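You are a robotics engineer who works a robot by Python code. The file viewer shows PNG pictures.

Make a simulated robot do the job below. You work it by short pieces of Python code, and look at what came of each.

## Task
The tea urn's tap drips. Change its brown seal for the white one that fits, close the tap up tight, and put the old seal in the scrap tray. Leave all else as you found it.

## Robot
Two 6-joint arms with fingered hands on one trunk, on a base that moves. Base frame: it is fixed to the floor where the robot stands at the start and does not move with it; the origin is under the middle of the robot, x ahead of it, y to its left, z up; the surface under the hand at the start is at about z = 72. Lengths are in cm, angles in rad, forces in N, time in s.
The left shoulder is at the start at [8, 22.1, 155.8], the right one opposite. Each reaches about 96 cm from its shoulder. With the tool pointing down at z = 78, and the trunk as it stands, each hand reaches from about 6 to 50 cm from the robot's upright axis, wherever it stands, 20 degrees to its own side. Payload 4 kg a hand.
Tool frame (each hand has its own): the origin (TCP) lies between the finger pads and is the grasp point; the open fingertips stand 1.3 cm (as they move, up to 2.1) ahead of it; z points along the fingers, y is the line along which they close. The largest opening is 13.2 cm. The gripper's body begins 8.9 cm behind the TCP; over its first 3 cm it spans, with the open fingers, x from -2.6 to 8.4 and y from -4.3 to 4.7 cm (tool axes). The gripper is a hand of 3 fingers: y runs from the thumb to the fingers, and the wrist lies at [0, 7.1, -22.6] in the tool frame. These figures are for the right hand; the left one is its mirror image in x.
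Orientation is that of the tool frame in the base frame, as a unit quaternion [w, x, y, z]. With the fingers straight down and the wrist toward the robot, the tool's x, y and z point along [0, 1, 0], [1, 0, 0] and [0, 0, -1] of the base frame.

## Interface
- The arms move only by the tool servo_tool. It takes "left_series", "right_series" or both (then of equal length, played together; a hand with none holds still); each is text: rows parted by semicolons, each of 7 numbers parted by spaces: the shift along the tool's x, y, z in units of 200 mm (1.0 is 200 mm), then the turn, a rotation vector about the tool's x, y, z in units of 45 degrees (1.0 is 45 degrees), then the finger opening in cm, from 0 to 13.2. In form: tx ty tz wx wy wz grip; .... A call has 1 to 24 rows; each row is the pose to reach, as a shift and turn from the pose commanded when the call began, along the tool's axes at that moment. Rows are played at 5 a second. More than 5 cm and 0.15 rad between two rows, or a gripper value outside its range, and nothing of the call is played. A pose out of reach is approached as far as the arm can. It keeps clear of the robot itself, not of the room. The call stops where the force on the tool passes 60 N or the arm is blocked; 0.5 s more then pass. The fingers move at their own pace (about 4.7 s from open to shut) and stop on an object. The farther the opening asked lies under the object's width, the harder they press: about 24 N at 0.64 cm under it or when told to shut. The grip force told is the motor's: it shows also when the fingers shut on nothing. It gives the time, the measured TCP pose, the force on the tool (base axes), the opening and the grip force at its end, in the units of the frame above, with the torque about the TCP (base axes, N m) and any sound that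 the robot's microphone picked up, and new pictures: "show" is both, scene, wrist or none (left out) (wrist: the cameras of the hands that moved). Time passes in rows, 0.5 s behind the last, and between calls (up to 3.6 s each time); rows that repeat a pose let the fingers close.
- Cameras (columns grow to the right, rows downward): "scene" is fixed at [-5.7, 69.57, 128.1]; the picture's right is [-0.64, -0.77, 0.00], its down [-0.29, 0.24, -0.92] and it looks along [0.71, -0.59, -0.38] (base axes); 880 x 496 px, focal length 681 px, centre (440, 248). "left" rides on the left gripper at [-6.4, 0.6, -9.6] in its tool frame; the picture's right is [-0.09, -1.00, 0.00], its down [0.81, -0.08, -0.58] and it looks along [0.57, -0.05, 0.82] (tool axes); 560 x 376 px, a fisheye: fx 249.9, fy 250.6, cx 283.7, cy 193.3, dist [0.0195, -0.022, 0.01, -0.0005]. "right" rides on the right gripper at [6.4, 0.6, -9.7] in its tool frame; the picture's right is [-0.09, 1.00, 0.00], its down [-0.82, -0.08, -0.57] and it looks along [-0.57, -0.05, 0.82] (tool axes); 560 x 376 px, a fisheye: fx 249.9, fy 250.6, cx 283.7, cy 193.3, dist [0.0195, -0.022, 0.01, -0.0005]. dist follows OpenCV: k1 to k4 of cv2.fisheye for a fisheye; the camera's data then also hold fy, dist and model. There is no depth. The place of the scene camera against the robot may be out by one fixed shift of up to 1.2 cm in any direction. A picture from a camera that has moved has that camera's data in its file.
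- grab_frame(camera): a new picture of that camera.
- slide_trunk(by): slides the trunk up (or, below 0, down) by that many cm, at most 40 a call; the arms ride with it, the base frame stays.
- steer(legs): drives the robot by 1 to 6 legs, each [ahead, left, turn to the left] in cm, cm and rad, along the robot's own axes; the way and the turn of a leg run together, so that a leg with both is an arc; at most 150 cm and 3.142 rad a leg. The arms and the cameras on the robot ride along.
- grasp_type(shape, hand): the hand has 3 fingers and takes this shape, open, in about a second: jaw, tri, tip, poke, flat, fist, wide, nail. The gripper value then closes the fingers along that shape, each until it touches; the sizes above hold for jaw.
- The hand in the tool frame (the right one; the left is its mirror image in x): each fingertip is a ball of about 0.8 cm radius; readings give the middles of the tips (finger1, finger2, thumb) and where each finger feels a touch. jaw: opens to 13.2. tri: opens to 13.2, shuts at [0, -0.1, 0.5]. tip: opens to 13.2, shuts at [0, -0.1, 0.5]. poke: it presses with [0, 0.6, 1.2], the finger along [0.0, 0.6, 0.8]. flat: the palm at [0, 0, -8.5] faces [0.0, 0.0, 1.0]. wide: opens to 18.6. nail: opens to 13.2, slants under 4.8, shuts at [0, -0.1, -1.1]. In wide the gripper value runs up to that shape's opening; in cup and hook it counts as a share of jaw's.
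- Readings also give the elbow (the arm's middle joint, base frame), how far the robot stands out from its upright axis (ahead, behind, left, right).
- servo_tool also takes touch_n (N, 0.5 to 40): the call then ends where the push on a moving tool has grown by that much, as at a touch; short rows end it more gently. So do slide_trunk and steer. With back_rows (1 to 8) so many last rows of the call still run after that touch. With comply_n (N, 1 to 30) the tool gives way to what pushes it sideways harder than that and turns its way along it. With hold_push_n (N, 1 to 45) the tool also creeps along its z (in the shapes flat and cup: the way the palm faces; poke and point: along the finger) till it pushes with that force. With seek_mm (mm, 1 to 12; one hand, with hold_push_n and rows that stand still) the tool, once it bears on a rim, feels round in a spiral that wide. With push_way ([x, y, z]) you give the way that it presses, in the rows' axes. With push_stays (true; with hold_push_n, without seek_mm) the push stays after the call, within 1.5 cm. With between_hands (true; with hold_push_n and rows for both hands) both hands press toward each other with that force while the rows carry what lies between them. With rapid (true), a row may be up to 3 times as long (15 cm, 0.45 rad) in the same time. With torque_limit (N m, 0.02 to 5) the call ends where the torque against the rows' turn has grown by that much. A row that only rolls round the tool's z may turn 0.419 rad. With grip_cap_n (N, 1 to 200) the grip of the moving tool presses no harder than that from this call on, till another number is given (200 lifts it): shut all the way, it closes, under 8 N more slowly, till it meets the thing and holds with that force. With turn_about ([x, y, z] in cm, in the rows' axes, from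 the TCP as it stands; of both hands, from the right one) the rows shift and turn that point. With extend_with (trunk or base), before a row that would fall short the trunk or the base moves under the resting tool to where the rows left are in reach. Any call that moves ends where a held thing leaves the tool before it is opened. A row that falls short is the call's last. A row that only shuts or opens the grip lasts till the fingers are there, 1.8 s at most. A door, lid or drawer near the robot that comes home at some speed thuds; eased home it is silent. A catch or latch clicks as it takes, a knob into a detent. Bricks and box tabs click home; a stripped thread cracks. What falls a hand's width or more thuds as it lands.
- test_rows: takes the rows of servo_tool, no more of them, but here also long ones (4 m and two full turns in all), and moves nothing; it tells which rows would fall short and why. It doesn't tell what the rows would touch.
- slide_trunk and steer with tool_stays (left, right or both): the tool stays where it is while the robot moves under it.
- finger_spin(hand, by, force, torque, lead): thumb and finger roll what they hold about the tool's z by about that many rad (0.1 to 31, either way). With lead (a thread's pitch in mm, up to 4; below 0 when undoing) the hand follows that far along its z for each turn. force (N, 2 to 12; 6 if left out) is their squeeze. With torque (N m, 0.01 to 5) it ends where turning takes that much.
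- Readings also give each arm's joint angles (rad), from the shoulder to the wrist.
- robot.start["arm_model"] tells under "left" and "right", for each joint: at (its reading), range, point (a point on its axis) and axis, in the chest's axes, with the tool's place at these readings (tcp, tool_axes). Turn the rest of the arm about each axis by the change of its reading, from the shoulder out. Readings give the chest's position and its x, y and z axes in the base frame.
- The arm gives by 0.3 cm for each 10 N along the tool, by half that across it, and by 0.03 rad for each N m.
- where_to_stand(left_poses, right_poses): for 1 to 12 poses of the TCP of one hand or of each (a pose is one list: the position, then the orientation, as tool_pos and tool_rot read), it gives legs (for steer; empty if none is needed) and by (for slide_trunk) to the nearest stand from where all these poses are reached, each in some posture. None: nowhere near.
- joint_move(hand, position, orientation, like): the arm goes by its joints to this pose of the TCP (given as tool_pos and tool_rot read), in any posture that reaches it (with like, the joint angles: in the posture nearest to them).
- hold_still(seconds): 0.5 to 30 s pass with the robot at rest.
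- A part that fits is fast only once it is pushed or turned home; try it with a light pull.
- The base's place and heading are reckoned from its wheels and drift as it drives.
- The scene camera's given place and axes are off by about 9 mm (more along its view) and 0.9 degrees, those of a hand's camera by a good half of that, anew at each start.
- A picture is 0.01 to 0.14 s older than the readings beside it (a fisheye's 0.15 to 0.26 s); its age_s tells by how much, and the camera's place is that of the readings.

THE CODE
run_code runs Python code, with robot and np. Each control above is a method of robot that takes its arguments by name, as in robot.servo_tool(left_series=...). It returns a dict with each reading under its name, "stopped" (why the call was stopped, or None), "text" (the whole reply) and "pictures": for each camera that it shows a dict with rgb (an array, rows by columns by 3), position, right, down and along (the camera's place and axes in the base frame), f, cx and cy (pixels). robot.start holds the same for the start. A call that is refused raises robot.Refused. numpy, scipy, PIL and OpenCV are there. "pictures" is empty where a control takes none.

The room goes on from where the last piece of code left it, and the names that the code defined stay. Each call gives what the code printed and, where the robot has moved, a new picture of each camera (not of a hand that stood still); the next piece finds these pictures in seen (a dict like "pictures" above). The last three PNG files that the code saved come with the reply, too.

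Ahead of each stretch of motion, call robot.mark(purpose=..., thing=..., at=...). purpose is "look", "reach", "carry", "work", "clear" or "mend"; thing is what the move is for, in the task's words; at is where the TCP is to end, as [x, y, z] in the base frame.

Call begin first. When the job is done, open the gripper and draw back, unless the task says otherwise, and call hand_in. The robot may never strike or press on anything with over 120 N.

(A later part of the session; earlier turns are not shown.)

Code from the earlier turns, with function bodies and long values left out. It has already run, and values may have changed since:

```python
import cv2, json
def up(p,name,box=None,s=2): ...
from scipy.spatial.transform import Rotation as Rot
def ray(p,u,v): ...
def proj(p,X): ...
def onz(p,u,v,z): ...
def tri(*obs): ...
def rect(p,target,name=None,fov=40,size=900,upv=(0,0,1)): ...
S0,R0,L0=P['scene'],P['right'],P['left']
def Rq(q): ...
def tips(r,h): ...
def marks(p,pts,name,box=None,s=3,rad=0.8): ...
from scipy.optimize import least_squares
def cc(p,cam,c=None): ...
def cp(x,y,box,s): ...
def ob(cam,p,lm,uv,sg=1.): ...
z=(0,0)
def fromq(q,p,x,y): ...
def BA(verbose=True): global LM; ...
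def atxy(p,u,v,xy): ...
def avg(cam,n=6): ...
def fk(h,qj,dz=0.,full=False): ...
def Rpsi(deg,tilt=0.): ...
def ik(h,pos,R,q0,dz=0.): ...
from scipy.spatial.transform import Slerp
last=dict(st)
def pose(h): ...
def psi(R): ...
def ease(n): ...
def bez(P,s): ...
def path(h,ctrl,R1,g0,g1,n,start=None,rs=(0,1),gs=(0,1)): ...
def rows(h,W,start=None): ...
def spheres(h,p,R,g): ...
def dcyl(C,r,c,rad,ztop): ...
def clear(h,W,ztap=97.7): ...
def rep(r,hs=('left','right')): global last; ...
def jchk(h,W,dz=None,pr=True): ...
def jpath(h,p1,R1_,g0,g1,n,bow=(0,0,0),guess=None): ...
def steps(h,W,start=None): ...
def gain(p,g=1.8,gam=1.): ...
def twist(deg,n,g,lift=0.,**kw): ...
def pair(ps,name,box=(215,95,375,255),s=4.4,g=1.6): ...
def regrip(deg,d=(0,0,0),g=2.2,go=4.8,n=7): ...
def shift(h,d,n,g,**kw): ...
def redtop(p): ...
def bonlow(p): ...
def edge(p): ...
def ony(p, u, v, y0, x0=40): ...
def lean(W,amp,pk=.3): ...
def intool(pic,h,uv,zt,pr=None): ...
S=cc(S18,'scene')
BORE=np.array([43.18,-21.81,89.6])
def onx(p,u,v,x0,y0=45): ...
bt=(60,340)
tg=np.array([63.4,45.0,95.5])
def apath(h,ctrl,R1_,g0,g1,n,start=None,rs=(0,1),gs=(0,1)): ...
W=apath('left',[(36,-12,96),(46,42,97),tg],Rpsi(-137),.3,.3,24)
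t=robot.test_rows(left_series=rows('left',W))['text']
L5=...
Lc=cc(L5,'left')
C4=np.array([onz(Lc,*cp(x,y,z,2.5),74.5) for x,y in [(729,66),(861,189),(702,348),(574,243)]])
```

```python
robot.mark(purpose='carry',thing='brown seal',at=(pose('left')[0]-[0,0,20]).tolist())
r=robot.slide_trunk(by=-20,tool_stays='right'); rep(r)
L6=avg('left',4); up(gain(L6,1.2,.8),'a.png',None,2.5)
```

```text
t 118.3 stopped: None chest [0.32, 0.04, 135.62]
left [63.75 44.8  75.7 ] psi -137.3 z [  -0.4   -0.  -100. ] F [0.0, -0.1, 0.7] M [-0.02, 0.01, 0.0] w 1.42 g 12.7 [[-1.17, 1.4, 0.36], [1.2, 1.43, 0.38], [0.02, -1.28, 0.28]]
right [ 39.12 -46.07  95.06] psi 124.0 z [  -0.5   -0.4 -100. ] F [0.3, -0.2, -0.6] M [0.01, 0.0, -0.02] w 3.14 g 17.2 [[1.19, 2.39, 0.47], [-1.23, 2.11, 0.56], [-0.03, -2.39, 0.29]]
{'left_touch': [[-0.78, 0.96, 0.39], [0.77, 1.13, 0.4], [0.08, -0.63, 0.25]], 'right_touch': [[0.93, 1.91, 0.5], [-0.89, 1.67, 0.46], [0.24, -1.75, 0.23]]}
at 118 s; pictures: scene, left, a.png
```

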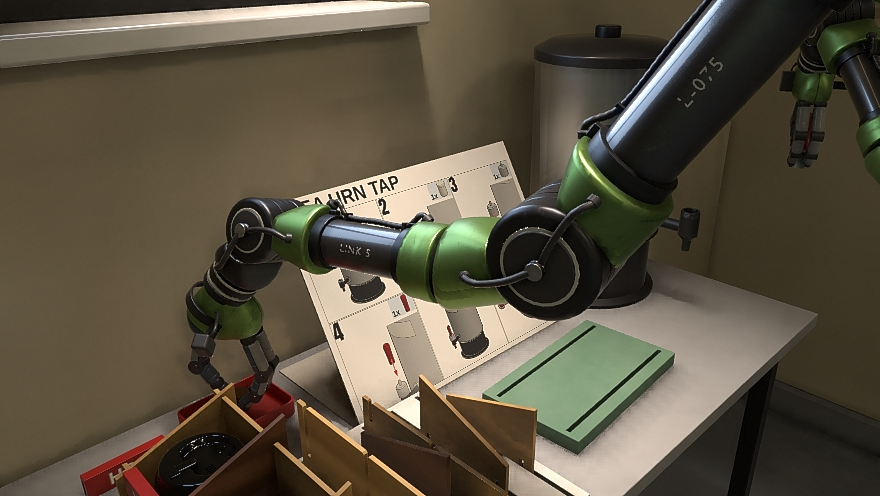

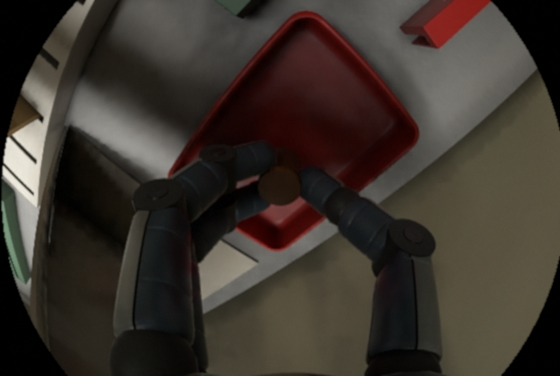

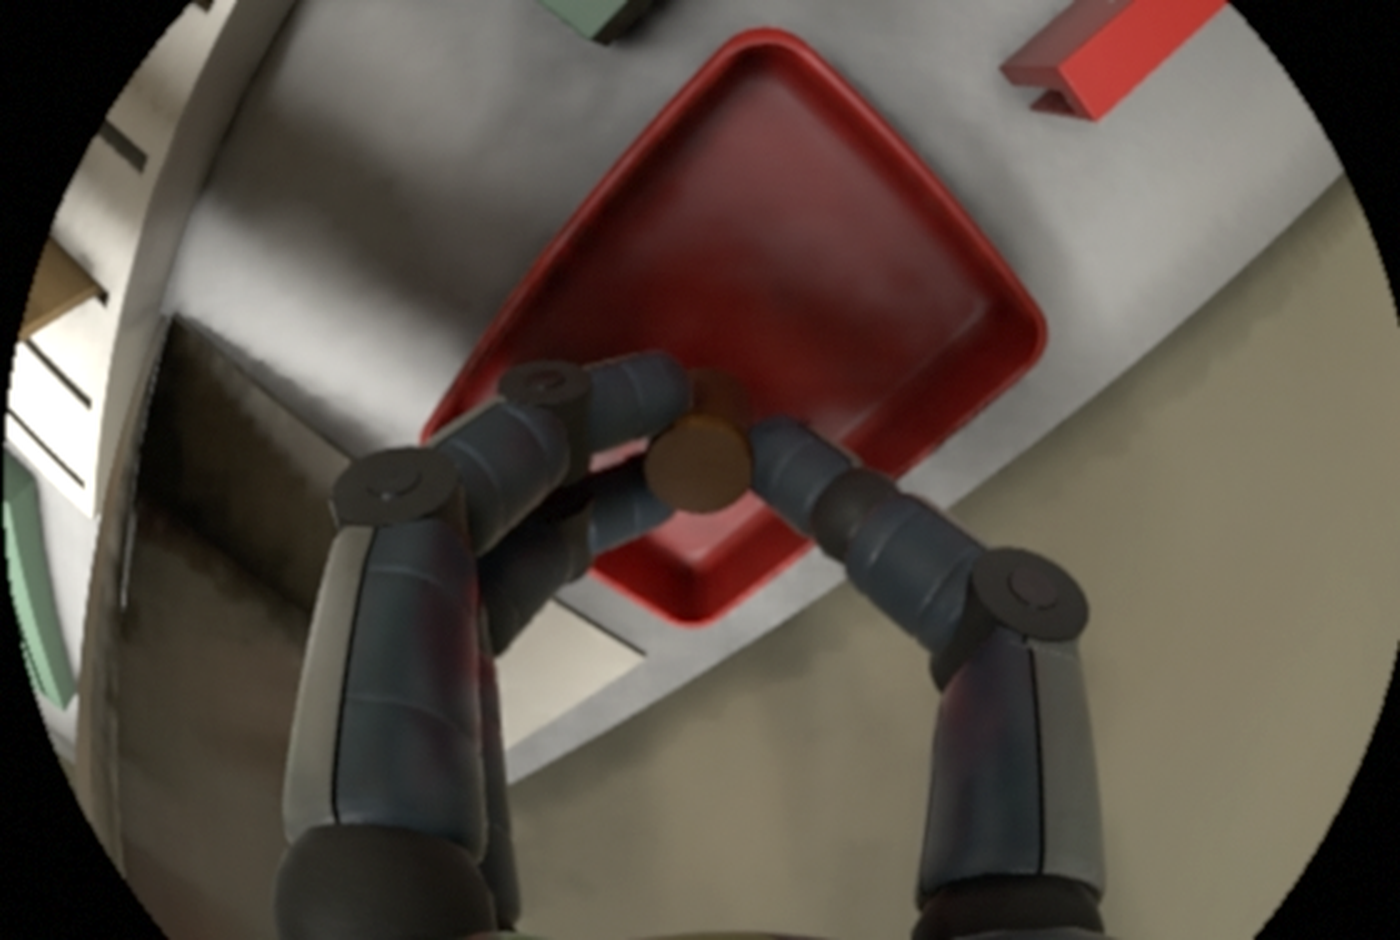

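```python
robot.mark(purpose='carry',thing='brown seal',at=(pose('left')[0]-[0,0,.9]).tolist())
r=shift('left',(0,0,-1.3),6,.3,touch_n=2.5)
TOUCHZ=pose('left')[0][2]
robot.mark(purpose='clear',thing='brown seal',at=pose('left')[0].tolist())
r=robot.servo_tool(left_series='0 0 0 0 0 0 3.2'); rep(r,['left'])
L7=avg('left',4); pair([L6,L7],'a.png',(185,65,405,285),3.2,2)
tg=np.array([54,69.3,85.])
W=apath('left',[(63.8,44.8,91),(60,66,93),tg],Rpsi(-112),3.2,4.0,16,rs=(.15,.9),gs=(.2,1))
jchk('left',W); print(steps('left',W)); print([(w[0].round(1).tolist(),round(psi(w[1]))) for w in W])
print(robot.test_rows(left_series=rows('left',W))['text'])
```

```text
t 120.1 stopped: stopped in row 6 (left hand): the force on the tool changed by as much as was asked; the commanded pose now lies on the row's line, as far along as the tool got chest [0.32, 0.05, 135.61]
left [63.81 44.86 74.9 ] psi -137.3 z [  -0.5   -0.2 -100. ] F [-0.5, 0.2, 1.0] M [-0.02, 0.0, 0.01] w 1.4 g 15.3 [[-1.17, 1.4, 0.36], [1.2, 1.43, 0.38], [0.02, -1.28, 0.28]]
{'left_touch': [[-0.78, 1.06, 0.42], [0.68, 1.05, 0.34], [0.08, -0.77, 0.3]], 'right_touch': [[1.01, 1.95, 0.55], [-0.71, 1.71, 0.56], [0.17, -1.76, 0.22]], "left joints allow a turn about the tool's z of": [0.175, -1.222], 'stopped in row 6 (left hand)': "the force on the tool changed by as much as was asked; the commanded pose now lies on the row's line, as far along as the tool got"}
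t 121.3 stopped: None chest [0.31, 0.04, 135.61]
left [63.78 44.86 74.88] psi -137.3 z [  -0.5   -0.2 -100. ] F [0.4, 0.1, 1.6] M [-0.01, -0.01, -0.02] w 3.22 g 0.1 [[-1.15, 2.31, 0.51], [1.19, 2.3, 0.46], [0.02, -2.39, 0.47]]
{'left_mean force': [-0.15, -0.02, 0.62], 'right_mean force': [-0.03, 0.12, -0.68], 'right_touch': [[0.93, 1.9, 0.54], [-0.83, 1.76, 0.53], [0.25, -1.81, 0.34]], "left joints allow a turn about the tool's z of": [0.175, -1.222]}
[ 0.75  0.63  0.    1.06 -0.32 -1.05 -2.64] ['0.0/0.38', '0.0/0.36', '0.0/0.33', '0.0/0.32', '0.0/0.33', '0.0/0.33', '0.0/0.33', '0.0/0.33', '0.0/0.33', '0.0/0.34', '0.0/0.35', '0.0/0.36', '0.0/0.38', '0.0/0.38', '0.0/0.37', '0.0/0.36']
(np.float64(3.01), 0.049)
[([63.8, 44.9, 75.9], -137), ([63.7, 45.0, 77.5], -137), ([63.7, 45.5, 79.4], -137), ([63.5, 46.3, 81.6], -136), ([63.2, 47.7, 83.7], -134), ([62.8, 49.6, 85.7], -131), ([62.2, 51.9, 87.4], -128), ([61.5, 54.6, 88.6], -125), ([60.7, 57.4, 89.3], -123), ([59.7, 60.1, 89.6], -120), ([58.7, 62.7, 89.4], -117), ([57.6, 65.0, 88.8], -115), ([56.5, 66.8, 87.9], -113), ([55.5, 68.1, 86.8], -112), ([54.6, 68.9, 85.8], -112), ([54.0, 69.3, 85.0], -112)]
every row is in reach
left fingertips at the last pose, as now bent (base frame): [[52.0, 67.5, 84.4], [54.2, 66.6, 84.4], [54.9, 71.4, 84.5]]
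at 121 s; pictures: scene, left, a.png
```

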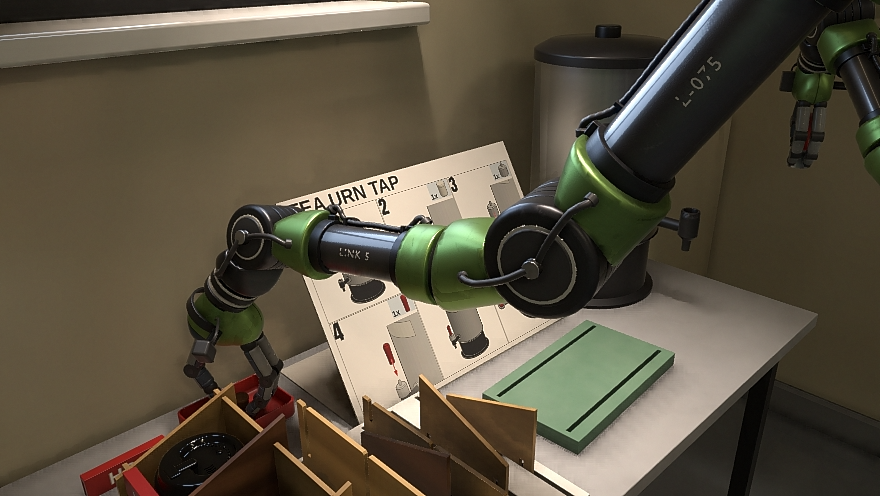

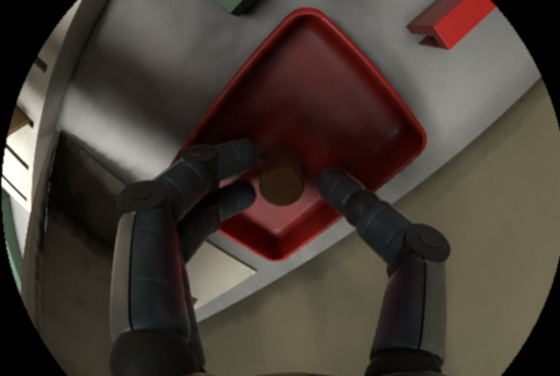

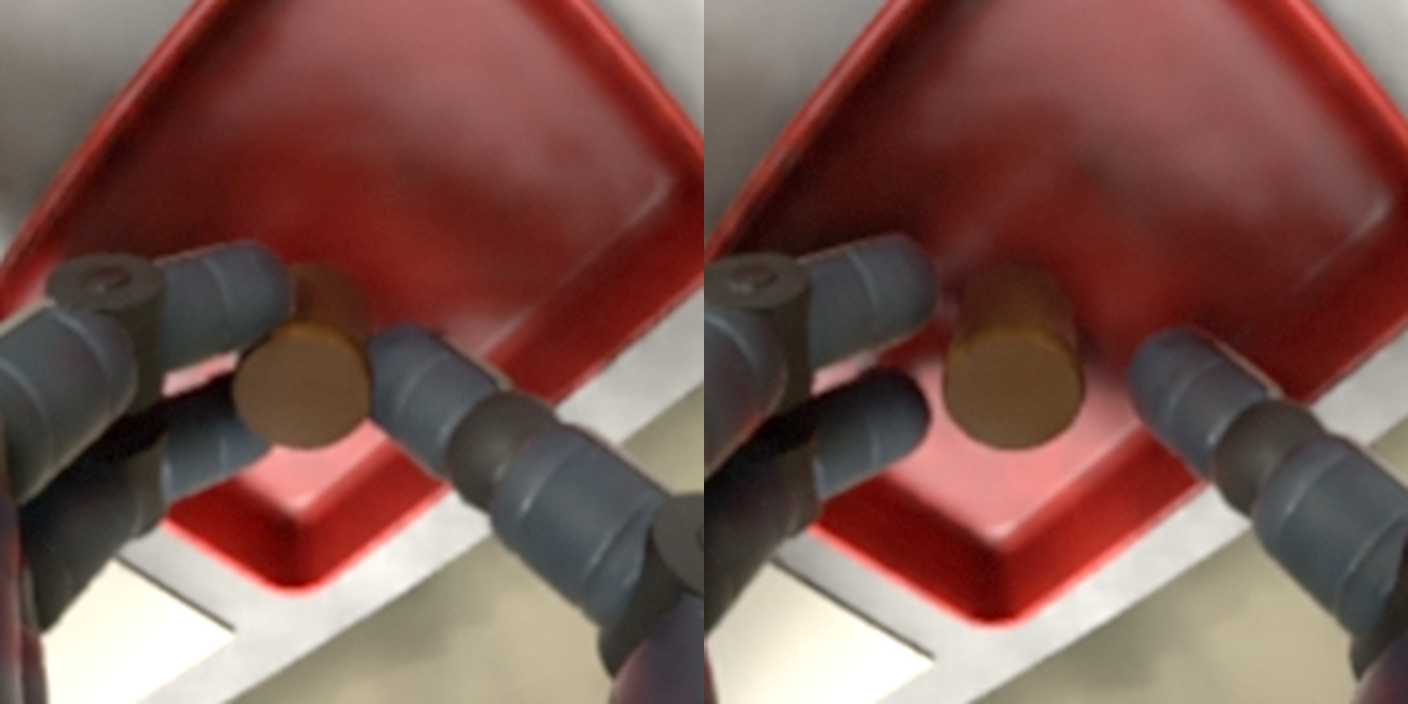

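```python
tg=np.array([53.2,69.5,85.])
W=apath('left',[(63.8,44.8,92),(60,66,93),tg],Rpsi(-112),3.2,4.0,16,rs=(.15,.9),gs=(.2,1))
robot.mark(purpose='reach',thing='white seal that fits',at=tg.tolist())
r=robot.servo_tool(left_series=rows('left',W)); rep(r,['left'])
L8=avg('left',4); up(gain(L8,1.2,.8),'a.png',None,2.5); P8=pose('left')
```

```text
t 125.5 stopped: None chest [0.32, 0.09, 135.82]
left [53.1  69.65 84.82] psi -112.3 z [   0.5    0.3 -100. ] F [0.0, 0.2, 0.7] M [0.02, -0.02, 0.01] w 3.7 g 0.0 [[-1.18, 2.81, 0.62], [1.17, 2.74, 0.59], [-0.07, -2.91, 0.47]]
{'right_touch': [[1.0, 1.96, 0.5], [-0.75, 1.64, 0.48], [0.15, -1.79, 0.27]], "left joints allow a turn about the tool's z of": [0.175, -1.222]}
at 126 s; pictures: scene, left, a.png
```

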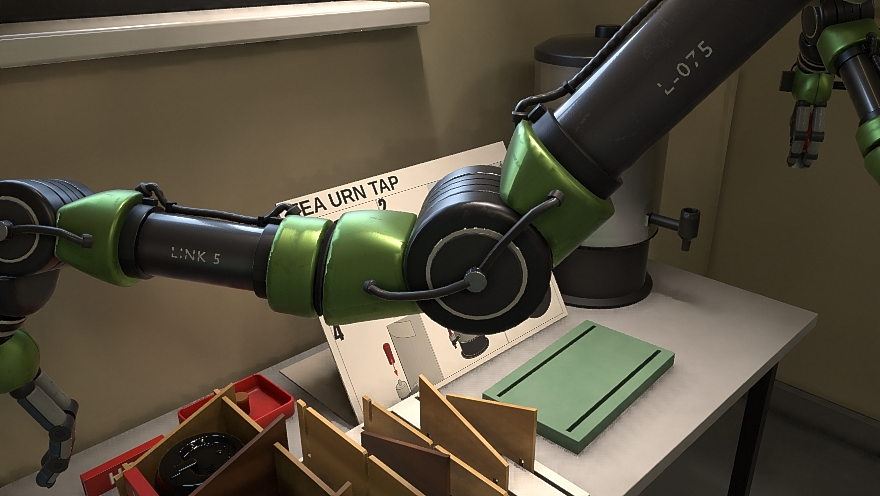

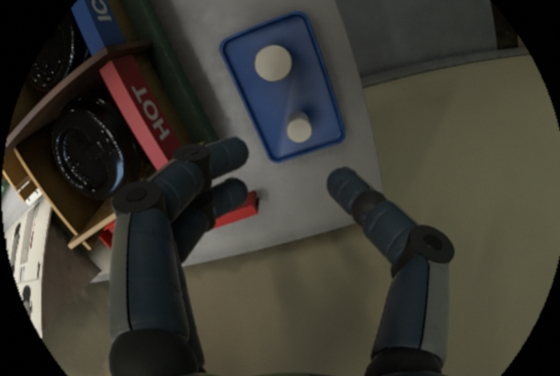

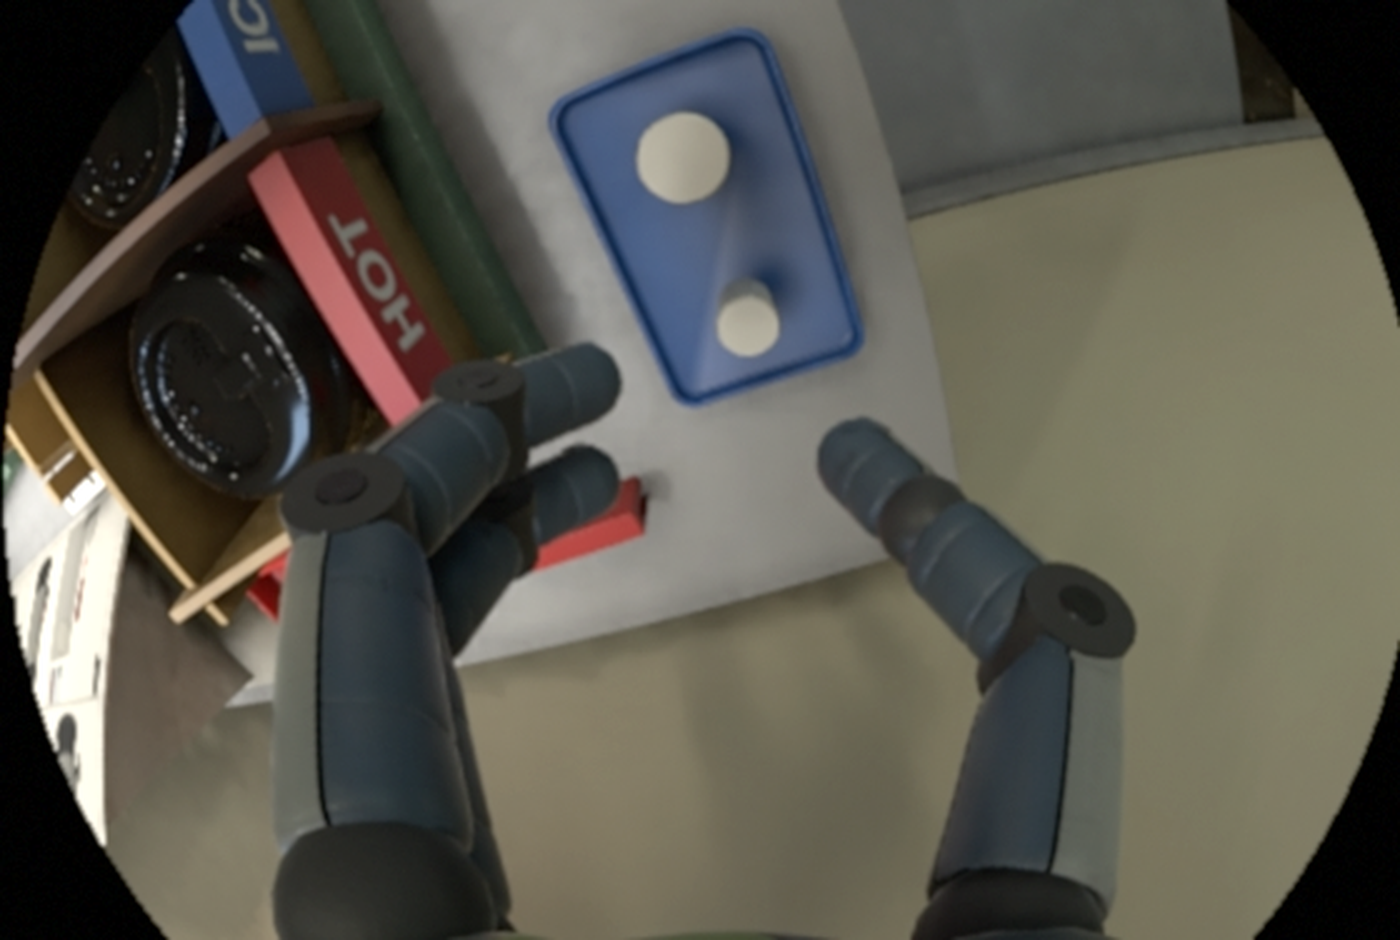

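```python
Lc=cc(L8,'left'); Lc0=cc(L0,'left')
sm=tri((Lc,*cp(748,326,z,2.5)),(Lc0,*cp(270,387,(150,230),8))); lg=tri((Lc,*cp(683,157,z,2.5)),(Lc0,*cp(554,412,(150,230),8))); print(sm,lg)
def disc(pic,h,seed,zz,thr=None,rad=1.9):
    # outline of a bright top on a darker ground, on the plane z=zz
    Pc=cc(pic,h); c=np.array(seed[:2],float); G=pic['rgb'].astype(np.float32)[...,0]
    for it in range(3):
        pts=[]
        for a in np.linspace(0,2*np.pi,48,endpoint=False):
            rr=np.linspace(.3,rad,80); X=np.c_[c[0]+rr*np.cos(a),c[1]+rr*np.sin(a),np.full(80,zz)]; m=proj(Pc,X).astype(np.float32)
            v=cv2.remap(G,m[None,:,0],m[None,:,1],cv2.INTER_CUBIC)[0]; g=-np.gradient(np.convolve(v,np.ones(3)/3,'same')); g[:3]=0; g[-3:]=0
            pts.append(X[g.argmax(),:2])
        pts=np.array(pts); s=least_squares(lambda x:np.hypot(*(pts-x[:2]).T)-x[2],[*c,1],loss='soft_l1',f_scale=.03); c=s.x[:2]
    return c,2*s.x[2],np.std(s.fun)
for zz in (75.0,75.3): print(zz,disc(L8,'left',sm[0],zz),disc(L8,'left',lg[0],zz))
L7c=cc(L7,'left'); a,b=[onz(L7c,*cp(x-704,y,(185,65),3.2),75.1) for x,y in [(945,385),(1083,385)]]; print('old',np.linalg.norm(a-b))
print('blue tray',[onz(Lc,*cp(x,y,z,2.5),73.1) for x,y in [(545,105),(760,22),(868,350),(685,412)]])
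print('green base',[onz(Lc,*cp(x,y,z,2.5),74.) for x,y in [(360,30),(525,340)]], 'gate',[onz(Lc,*cp(x,y,z,2.5),80.15) for x,y in [(280,155),(415,395)]])
```

```text
(array([54.44, 70.53, 75.12]), [0.07, 0.07]) (array([48.46, 70.18, 75.07]), [0.06, 0.06])
75.0 (array([54.47, 70.53]), np.float64(2.113979485406778), np.float64(0.07629532306623331)) (array([48.44, 70.18]), np.float64(2.836476227879293), np.float64(0.02340241875169852))
75.3 (array([54.34, 70.55]), np.float64(2.0808877292757155), np.float64(0.027379809992475176)) (array([48.42, 70.2 ]), np.float64(2.7950625316934374), np.float64(0.02371259611668431))
old 2.02159086632809
blue tray [array([45.25, 66.3 , 73.1 ]), array([44.83, 73.81, 73.1 ]), array([57.35, 74.62, 73.1 ]), array([57.94, 67.08, 73.1 ])]
green base [array([39.84, 61.51, 74.  ]), array([52.79, 62.63, 74.  ])] gate [array([43.58, 60.97, 80.15]), array([51.36, 61.44, 80.15])]
at 126 s; pictures: none, as the robot has not moved
```

```python
NS=np.array([54.42,70.54,75.1])
Rn=Rpsi(-116); tg=np.r_[NS[:2],74.65]-.28*Rn[:,1]
W=apath('left',[tg+[0,0,5],tg+[0,0,2.6]],Rn,3.8,3.4,7)
jchk('left',W+[(tg,Rn,3)])
t=robot.test_rows(left_series=rows('left',W+[(tg,Rn,3)]))['text']; print(t)
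if 'fall short' not in t:
    robot.mark(purpose='reach',thing='white seal that fits',at=(tg+[0,0,2.6]).tolist())
    r=robot.servo_tool(left_series=rows('left',W)); rep(r,['left'])
    L9=avg('left',4); P9=pose('left'); up(gain(L9,1.2,.8),'a.png',None,2.5)
    for zz in (75.0,75.2): 
        c,dd,e=disc(L9,'left',NS,zz,rad=1.5); print(c,dd,e,P9[1].T@(np.r_[c,zz]-P9[0]))
```

```text
[ 0.77  0.85  0.    0.33 -0.43 -0.55 -2.5 ] ['0.0/0.34', '0.0/0.35', '0.0/0.35', '0.0/0.36', '0.0/0.37', '0.0/0.38', '0.0/0.39', '0.0/0.3']
every row is in reach
left fingertips at the last pose, as now bent (base frame): [[52.3, 68.5, 74.1], [54.5, 67.6, 74.1], [55.9, 73.2, 74.2]]
t 127.5 stopped: None chest [0.33, 0.1, 135.82]
left [54.66 70.56 77.27] psi -115.5 z [   0.     0.2 -100. ] F [-0.4, -0.3, -0.3] M [-0.04, 0.01, -0.01] w 3.24 g 0.0 [[-1.29, 2.43, 0.55], [1.2, 2.65, 0.55], [0.07, -2.61, 0.42]]
{'right_touch': [[1.01, 1.86, 0.45], [-0.82, 1.71, 0.53], [0.16, -1.78, 0.29]], "left joints allow a turn about the tool's z of": [0.175, -0.524]}
[54.39 70.34] 2.195070779768354 0.074600970724812 [-0.14  0.32  2.27]
[54.3  70.38] 2.1620222181375888 0.08923690208796585 [-0.25  0.33  2.07]
at 127 s; pictures: scene, left, a.png
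```

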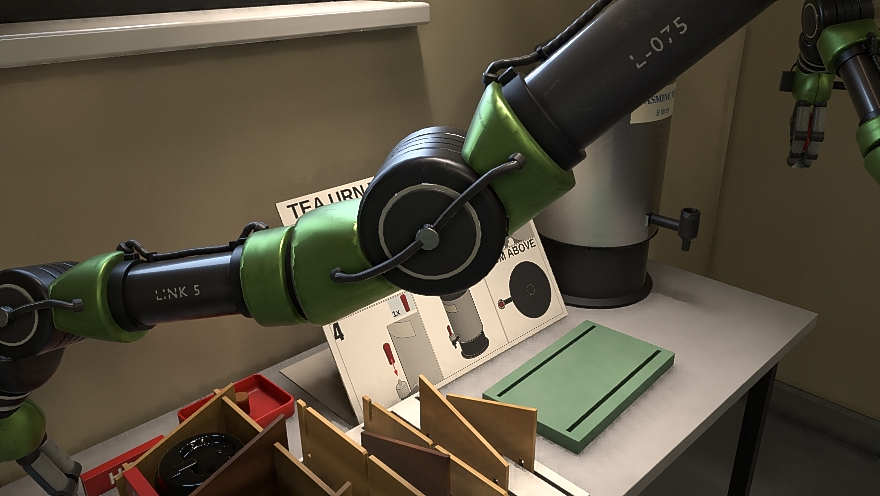

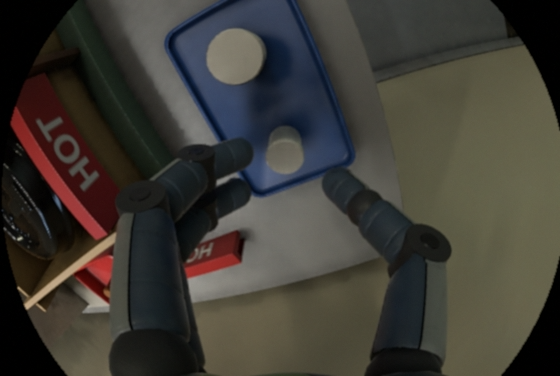

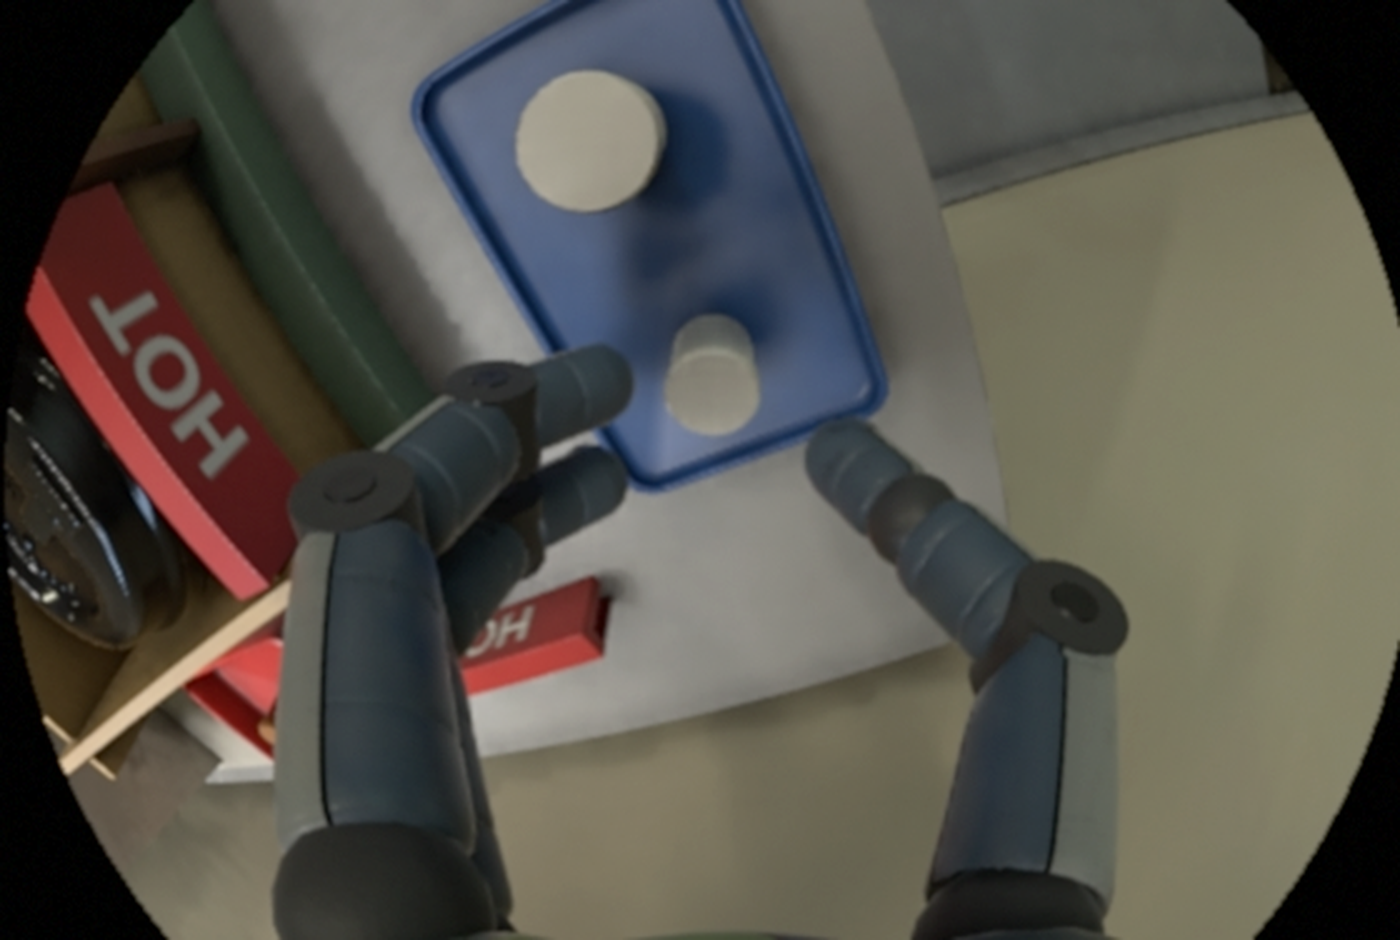

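```python
c=intool(L9,'left',cp(713,394,z,2.5),2.17); print(c)
p,R=pose('left'); d=R@np.array([c[0],c[1]-.25,0])+[0,0,-2.62]; print(d)
robot.mark(purpose='reach',thing='white seal that fits',at=(p+d).tolist())
r=shift('left',d,6,2.8,touch_n=4)
L10=avg('left',4); pair([L7,L10],'a.png',g=1.5)
```

```text
[-0.16  0.31  2.17]
[-0.17  0.02 -2.62]
t 129.5 stopped: None chest [0.33, 0.1, 135.82]
left [54.46 70.59 74.75] psi -115.5 z [   0.     0.2 -100. ] F [-0.2, 0.0, -0.1] M [0.01, 0.03, 0.01] w 2.86 g 0.1 [[-1.21, 2.21, 0.45], [1.17, 2.2, 0.48], [0.02, -2.31, 0.44]]
{'right_touch': [[0.98, 1.9, 0.52], [-0.87, 1.71, 0.48], [0.18, -1.86, 0.25]], "left joints allow a turn about the tool's z of": [0.175, -0.175]}
at 130 s; pictures: scene, left, a.png
```

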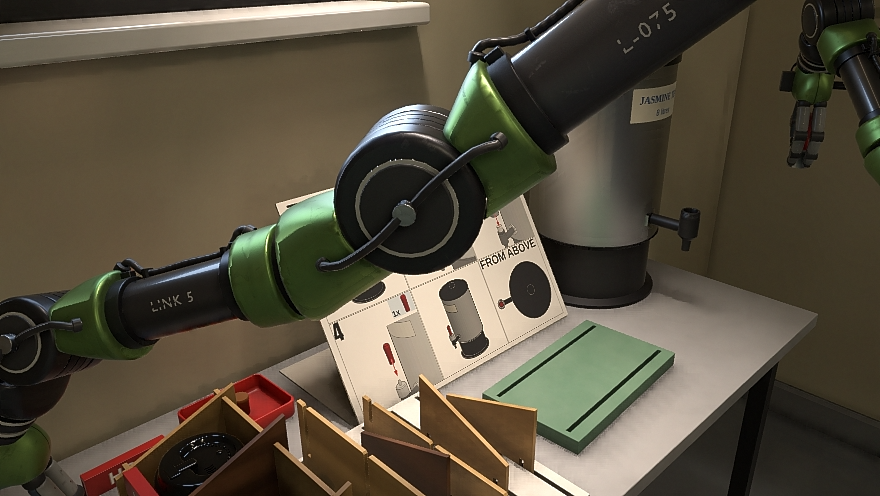

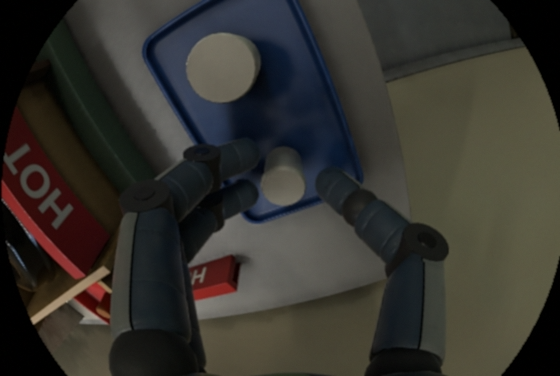

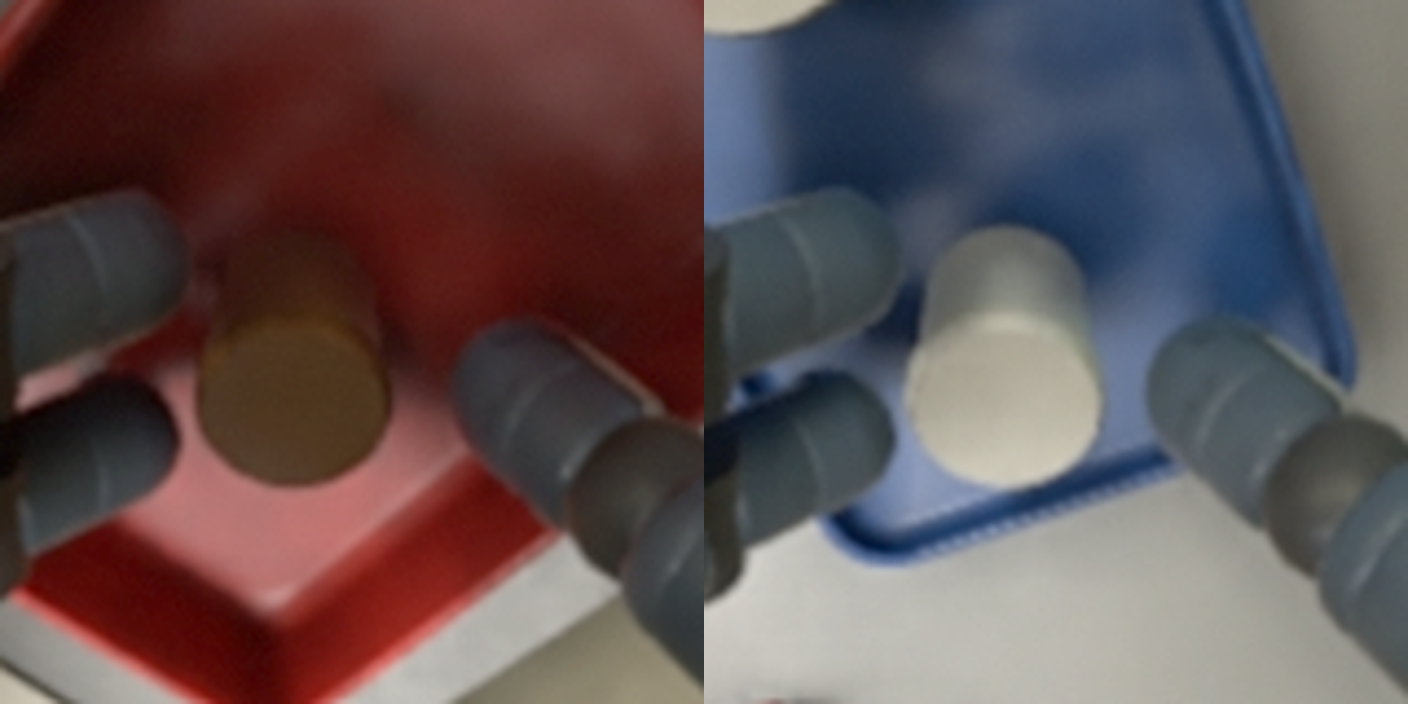

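```python
robot.mark(purpose='reach',thing='white seal that fits',at=(pose('left')[0]-[0,0,.12]).tolist())
r=robot.servo_tool(left_series='0 0 0.006 0 0 0 2.4; 0 0 0.006 0 0 0 0.3',grip_cap_n=10); rep(r,['left'])
L11=avg('left',4); pair([L10,L11],'a.png',g=1.5)
```

```text
t 131.0 stopped: None chest [0.34, 0.11, 135.82]
left [54.33 70.63 74.59] psi -115.5 z [   0.     0.2 -100. ] F [0.5, -0.3, 1.1] M [0.01, 0.02, -0.04] w 1.21 g 9.8 [[-1.22, 1.27, 0.52], [1.21, 1.28, 0.49], [0.05, -1.32, 0.32]]
{'left_touch': [[-0.67, 0.82, 0.52], [0.7, 0.88, 0.49], [-0.01, -0.78, 0.42]], 'right_touch': [[1.07, 1.88, 0.48], [-0.83, 1.74, 0.54], [0.18, -1.79, 0.39]], "left joints allow a turn about the tool's z of": [0.175, -0.175]}
at 131 s; pictures: scene, left, a.png
```

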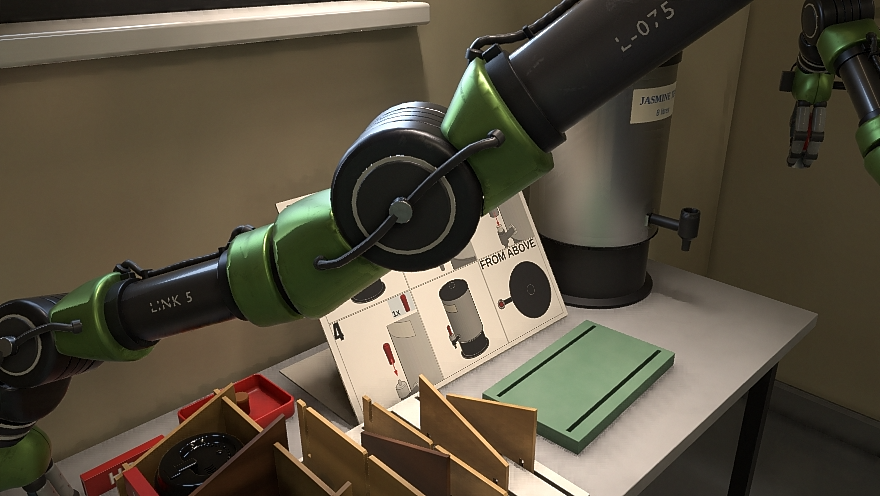

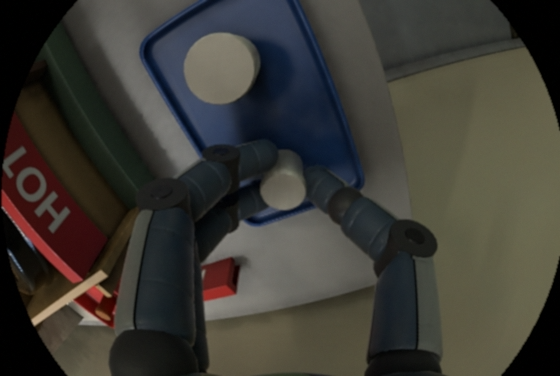

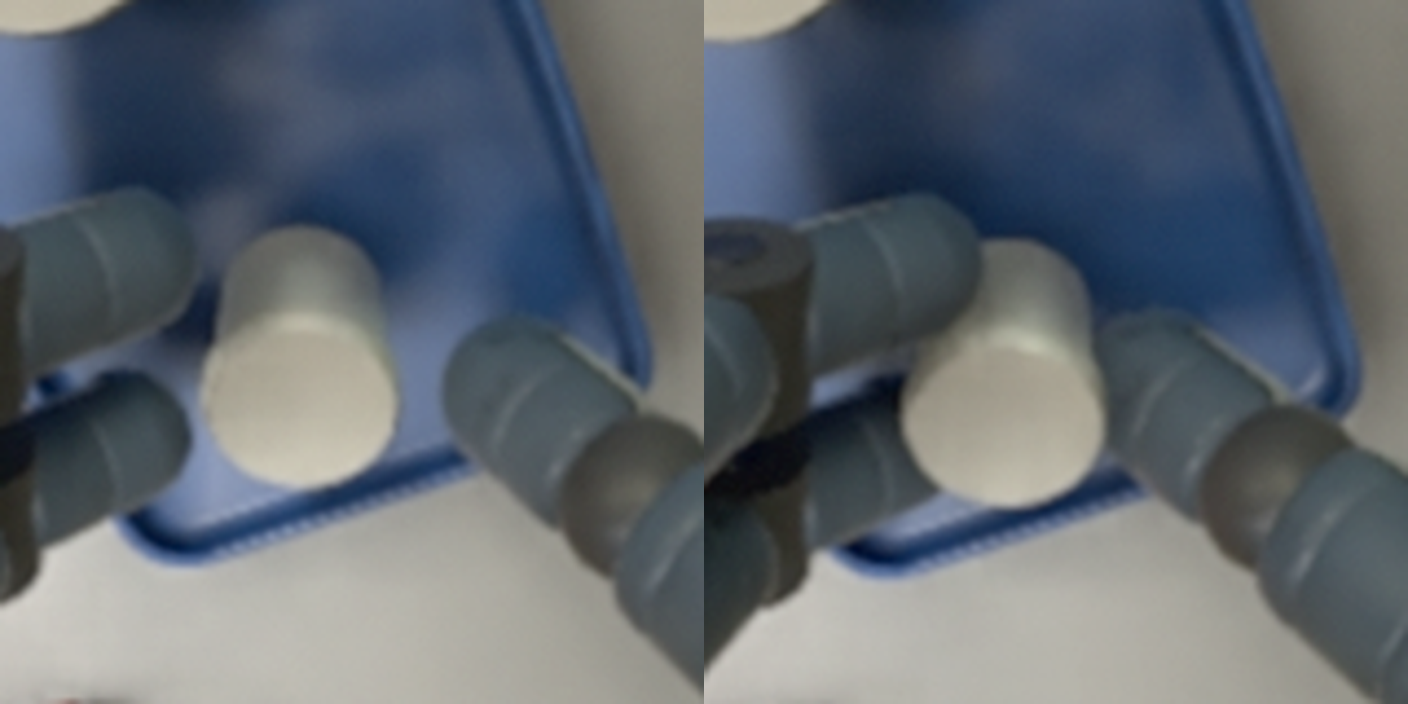

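```python
robot.mark(purpose='carry',thing='white seal that fits',at=(pose('left')[0]+[0,0,20]).tolist())
r=robot.slide_trunk(by=20,tool_stays='right'); rep(r)
L12=avg('left',3)
ease0=ease
def ease(n):
    v=np.minimum(1,np.minimum((np.arange(n)+.7)/3.2,(n-np.arange(n)-.4)/4.2)); return np.cumsum(v)/v.sum()
Rn=Rpsi(-150); tg=np.r_[BORE[:2],94.2]-.15*Rn[:,1]+[-.3,.3,0]
W=apath('left',[(44,45,95.5),(36.5,-10,95.5),tg],Rn,.3,.3,24); ease=ease0
jchk('left',W); print(steps('left',W)); clear('left',W[-6:],89.6)
t=robot.test_rows(left_series=rows('left',W))['text']; print(t)
if 'fall short' not in t and steps('left',W)[0]<4.98 and r['stopped'] is None and r['left_gripper_width']>.9:
    robot.mark(purpose='carry',thing='white seal that fits',at=tg.tolist())
    r=robot.servo_tool(left_series=rows('left',W)); rep(r)
L13=avg('left',4); S19=avg('scene',3); pair([L12,L13],'a.png',g=1.4); up(gain(S19,1.4,.8),'b.png',(650,140,750,260),9)
```

```text
t 134.6 stopped: None chest [0.4, 0.12, 155.79]
left [54.39 70.56 94.47] psi -115.5 z [   0.     0.2 -100. ] F [-0.3, 0.4, 0.4] M [0.0, 0.01, 0.01] w 1.22 g 10.1 [[-1.22, 1.27, 0.52], [1.21, 1.28, 0.49], [0.05, -1.32, 0.32]]
right [ 39.1  -45.98  94.96] psi 124.0 z [  -0.5   -0.4 -100. ] F [-0.4, -0.2, -0.2] M [0.0, 0.02, 0.0] w 3.16 g 16.7 [[1.19, 2.39, 0.47], [-1.23, 2.11, 0.56], [-0.03, -2.39, 0.29]]
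{'left_touch': [[-0.7, 0.94, 0.45], [0.79, 0.89, 0.48], [0.02, -0.82, 0.37]], 'right_touch': [[1.0, 1.97, 0.51], [-0.75, 1.67, 0.54], [0.24, -1.82, 0.3]]}
[-1.02  0.52  0.    0.92 -0.7  -1.45 -1.51] ['0.0/0.44', '0.0/0.39', '0.0/0.35', '0.0/0.34', '0.0/0.35', '0.0/0.38', '0.0/0.43', '0.0/0.49', '0.0/0.56', '0.0/0.65', '0.0/0.71', '0.0/0.69', '0.0/0.69', '0.0/0.62', '0.0/0.56', '0.0/0.5', '0.0/0.46', '0.0/0.44', '0.0/0.43', '0.0/0.44', '0.0/0.47', '0.0/0.51', '0.0/0.54', '0.0/0.56']
(np.float64(4.56), 0.029)
[40.62 -8.09 94.88] -145 0.3 urn 7.7 (9) tap 11.3 (1)
[ 40.89 -12.64  94.74] -147 0.3 urn 6.1 (9) tap 7.3 (1)
[ 41.42 -16.51  94.57] -148 0.3 urn 4.5 (6) tap 4.4 (1)
[ 42.09 -19.25  94.4 ] -149 0.3 urn 3.5 (6) tap 3.3 (1)
[ 42.71 -20.86  94.26] -150 0.3 urn 2.8 (6) tap 3.2 (1)
[ 43.01 -21.43  94.2 ] -150 0.3 urn 2.6 (6) tap 3.1 (2)
every row is in reach
left fingertips at the last pose, as now bent (base frame): [[41.0, -21.0, 94.0], [42.2, -23.1, 94.0], [44.0, -20.7, 94.2]]
t 140.6 stopped: None chest [0.31, -0.27, 155.78]
left [ 42.92 -21.33  94.49] psi -150.0 z [  -0.4    0.5 -100. ] F [0.6, -0.5, 0.9] M [-0.01, 0.0, -0.02] w 1.19 g 9.8 [[-1.22, 1.27, 0.52], [1.21, 1.28, 0.49], [-0.06, -1.43, 0.37]]
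right [ 39.14 -46.28  95.01] psi 124.0 z [  -0.8   -0.2 -100. ] F [-0.3, -0.4, -0.2] M [-0.03, 0.01, -0.03] w 3.16 g 16.8 [[1.19, 2.39, 0.47], [-1.23, 2.11, 0.56], [-0.03, -2.39, 0.29]]
{'left_touch': [[-0.7, 0.89, 0.43], [0.81, 0.89, 0.51], [-0.04, -0.83, 0.44]], 'right_touch': [[0.99, 1.87, 0.56], [-0.77, 1.67, 0.48], [0.21, -1.83, 0.31]], "left joints allow a turn about the tool's z of": [1.222, -0.873]}
at 141 s; pictures: scene, left, a.png, b.png
```

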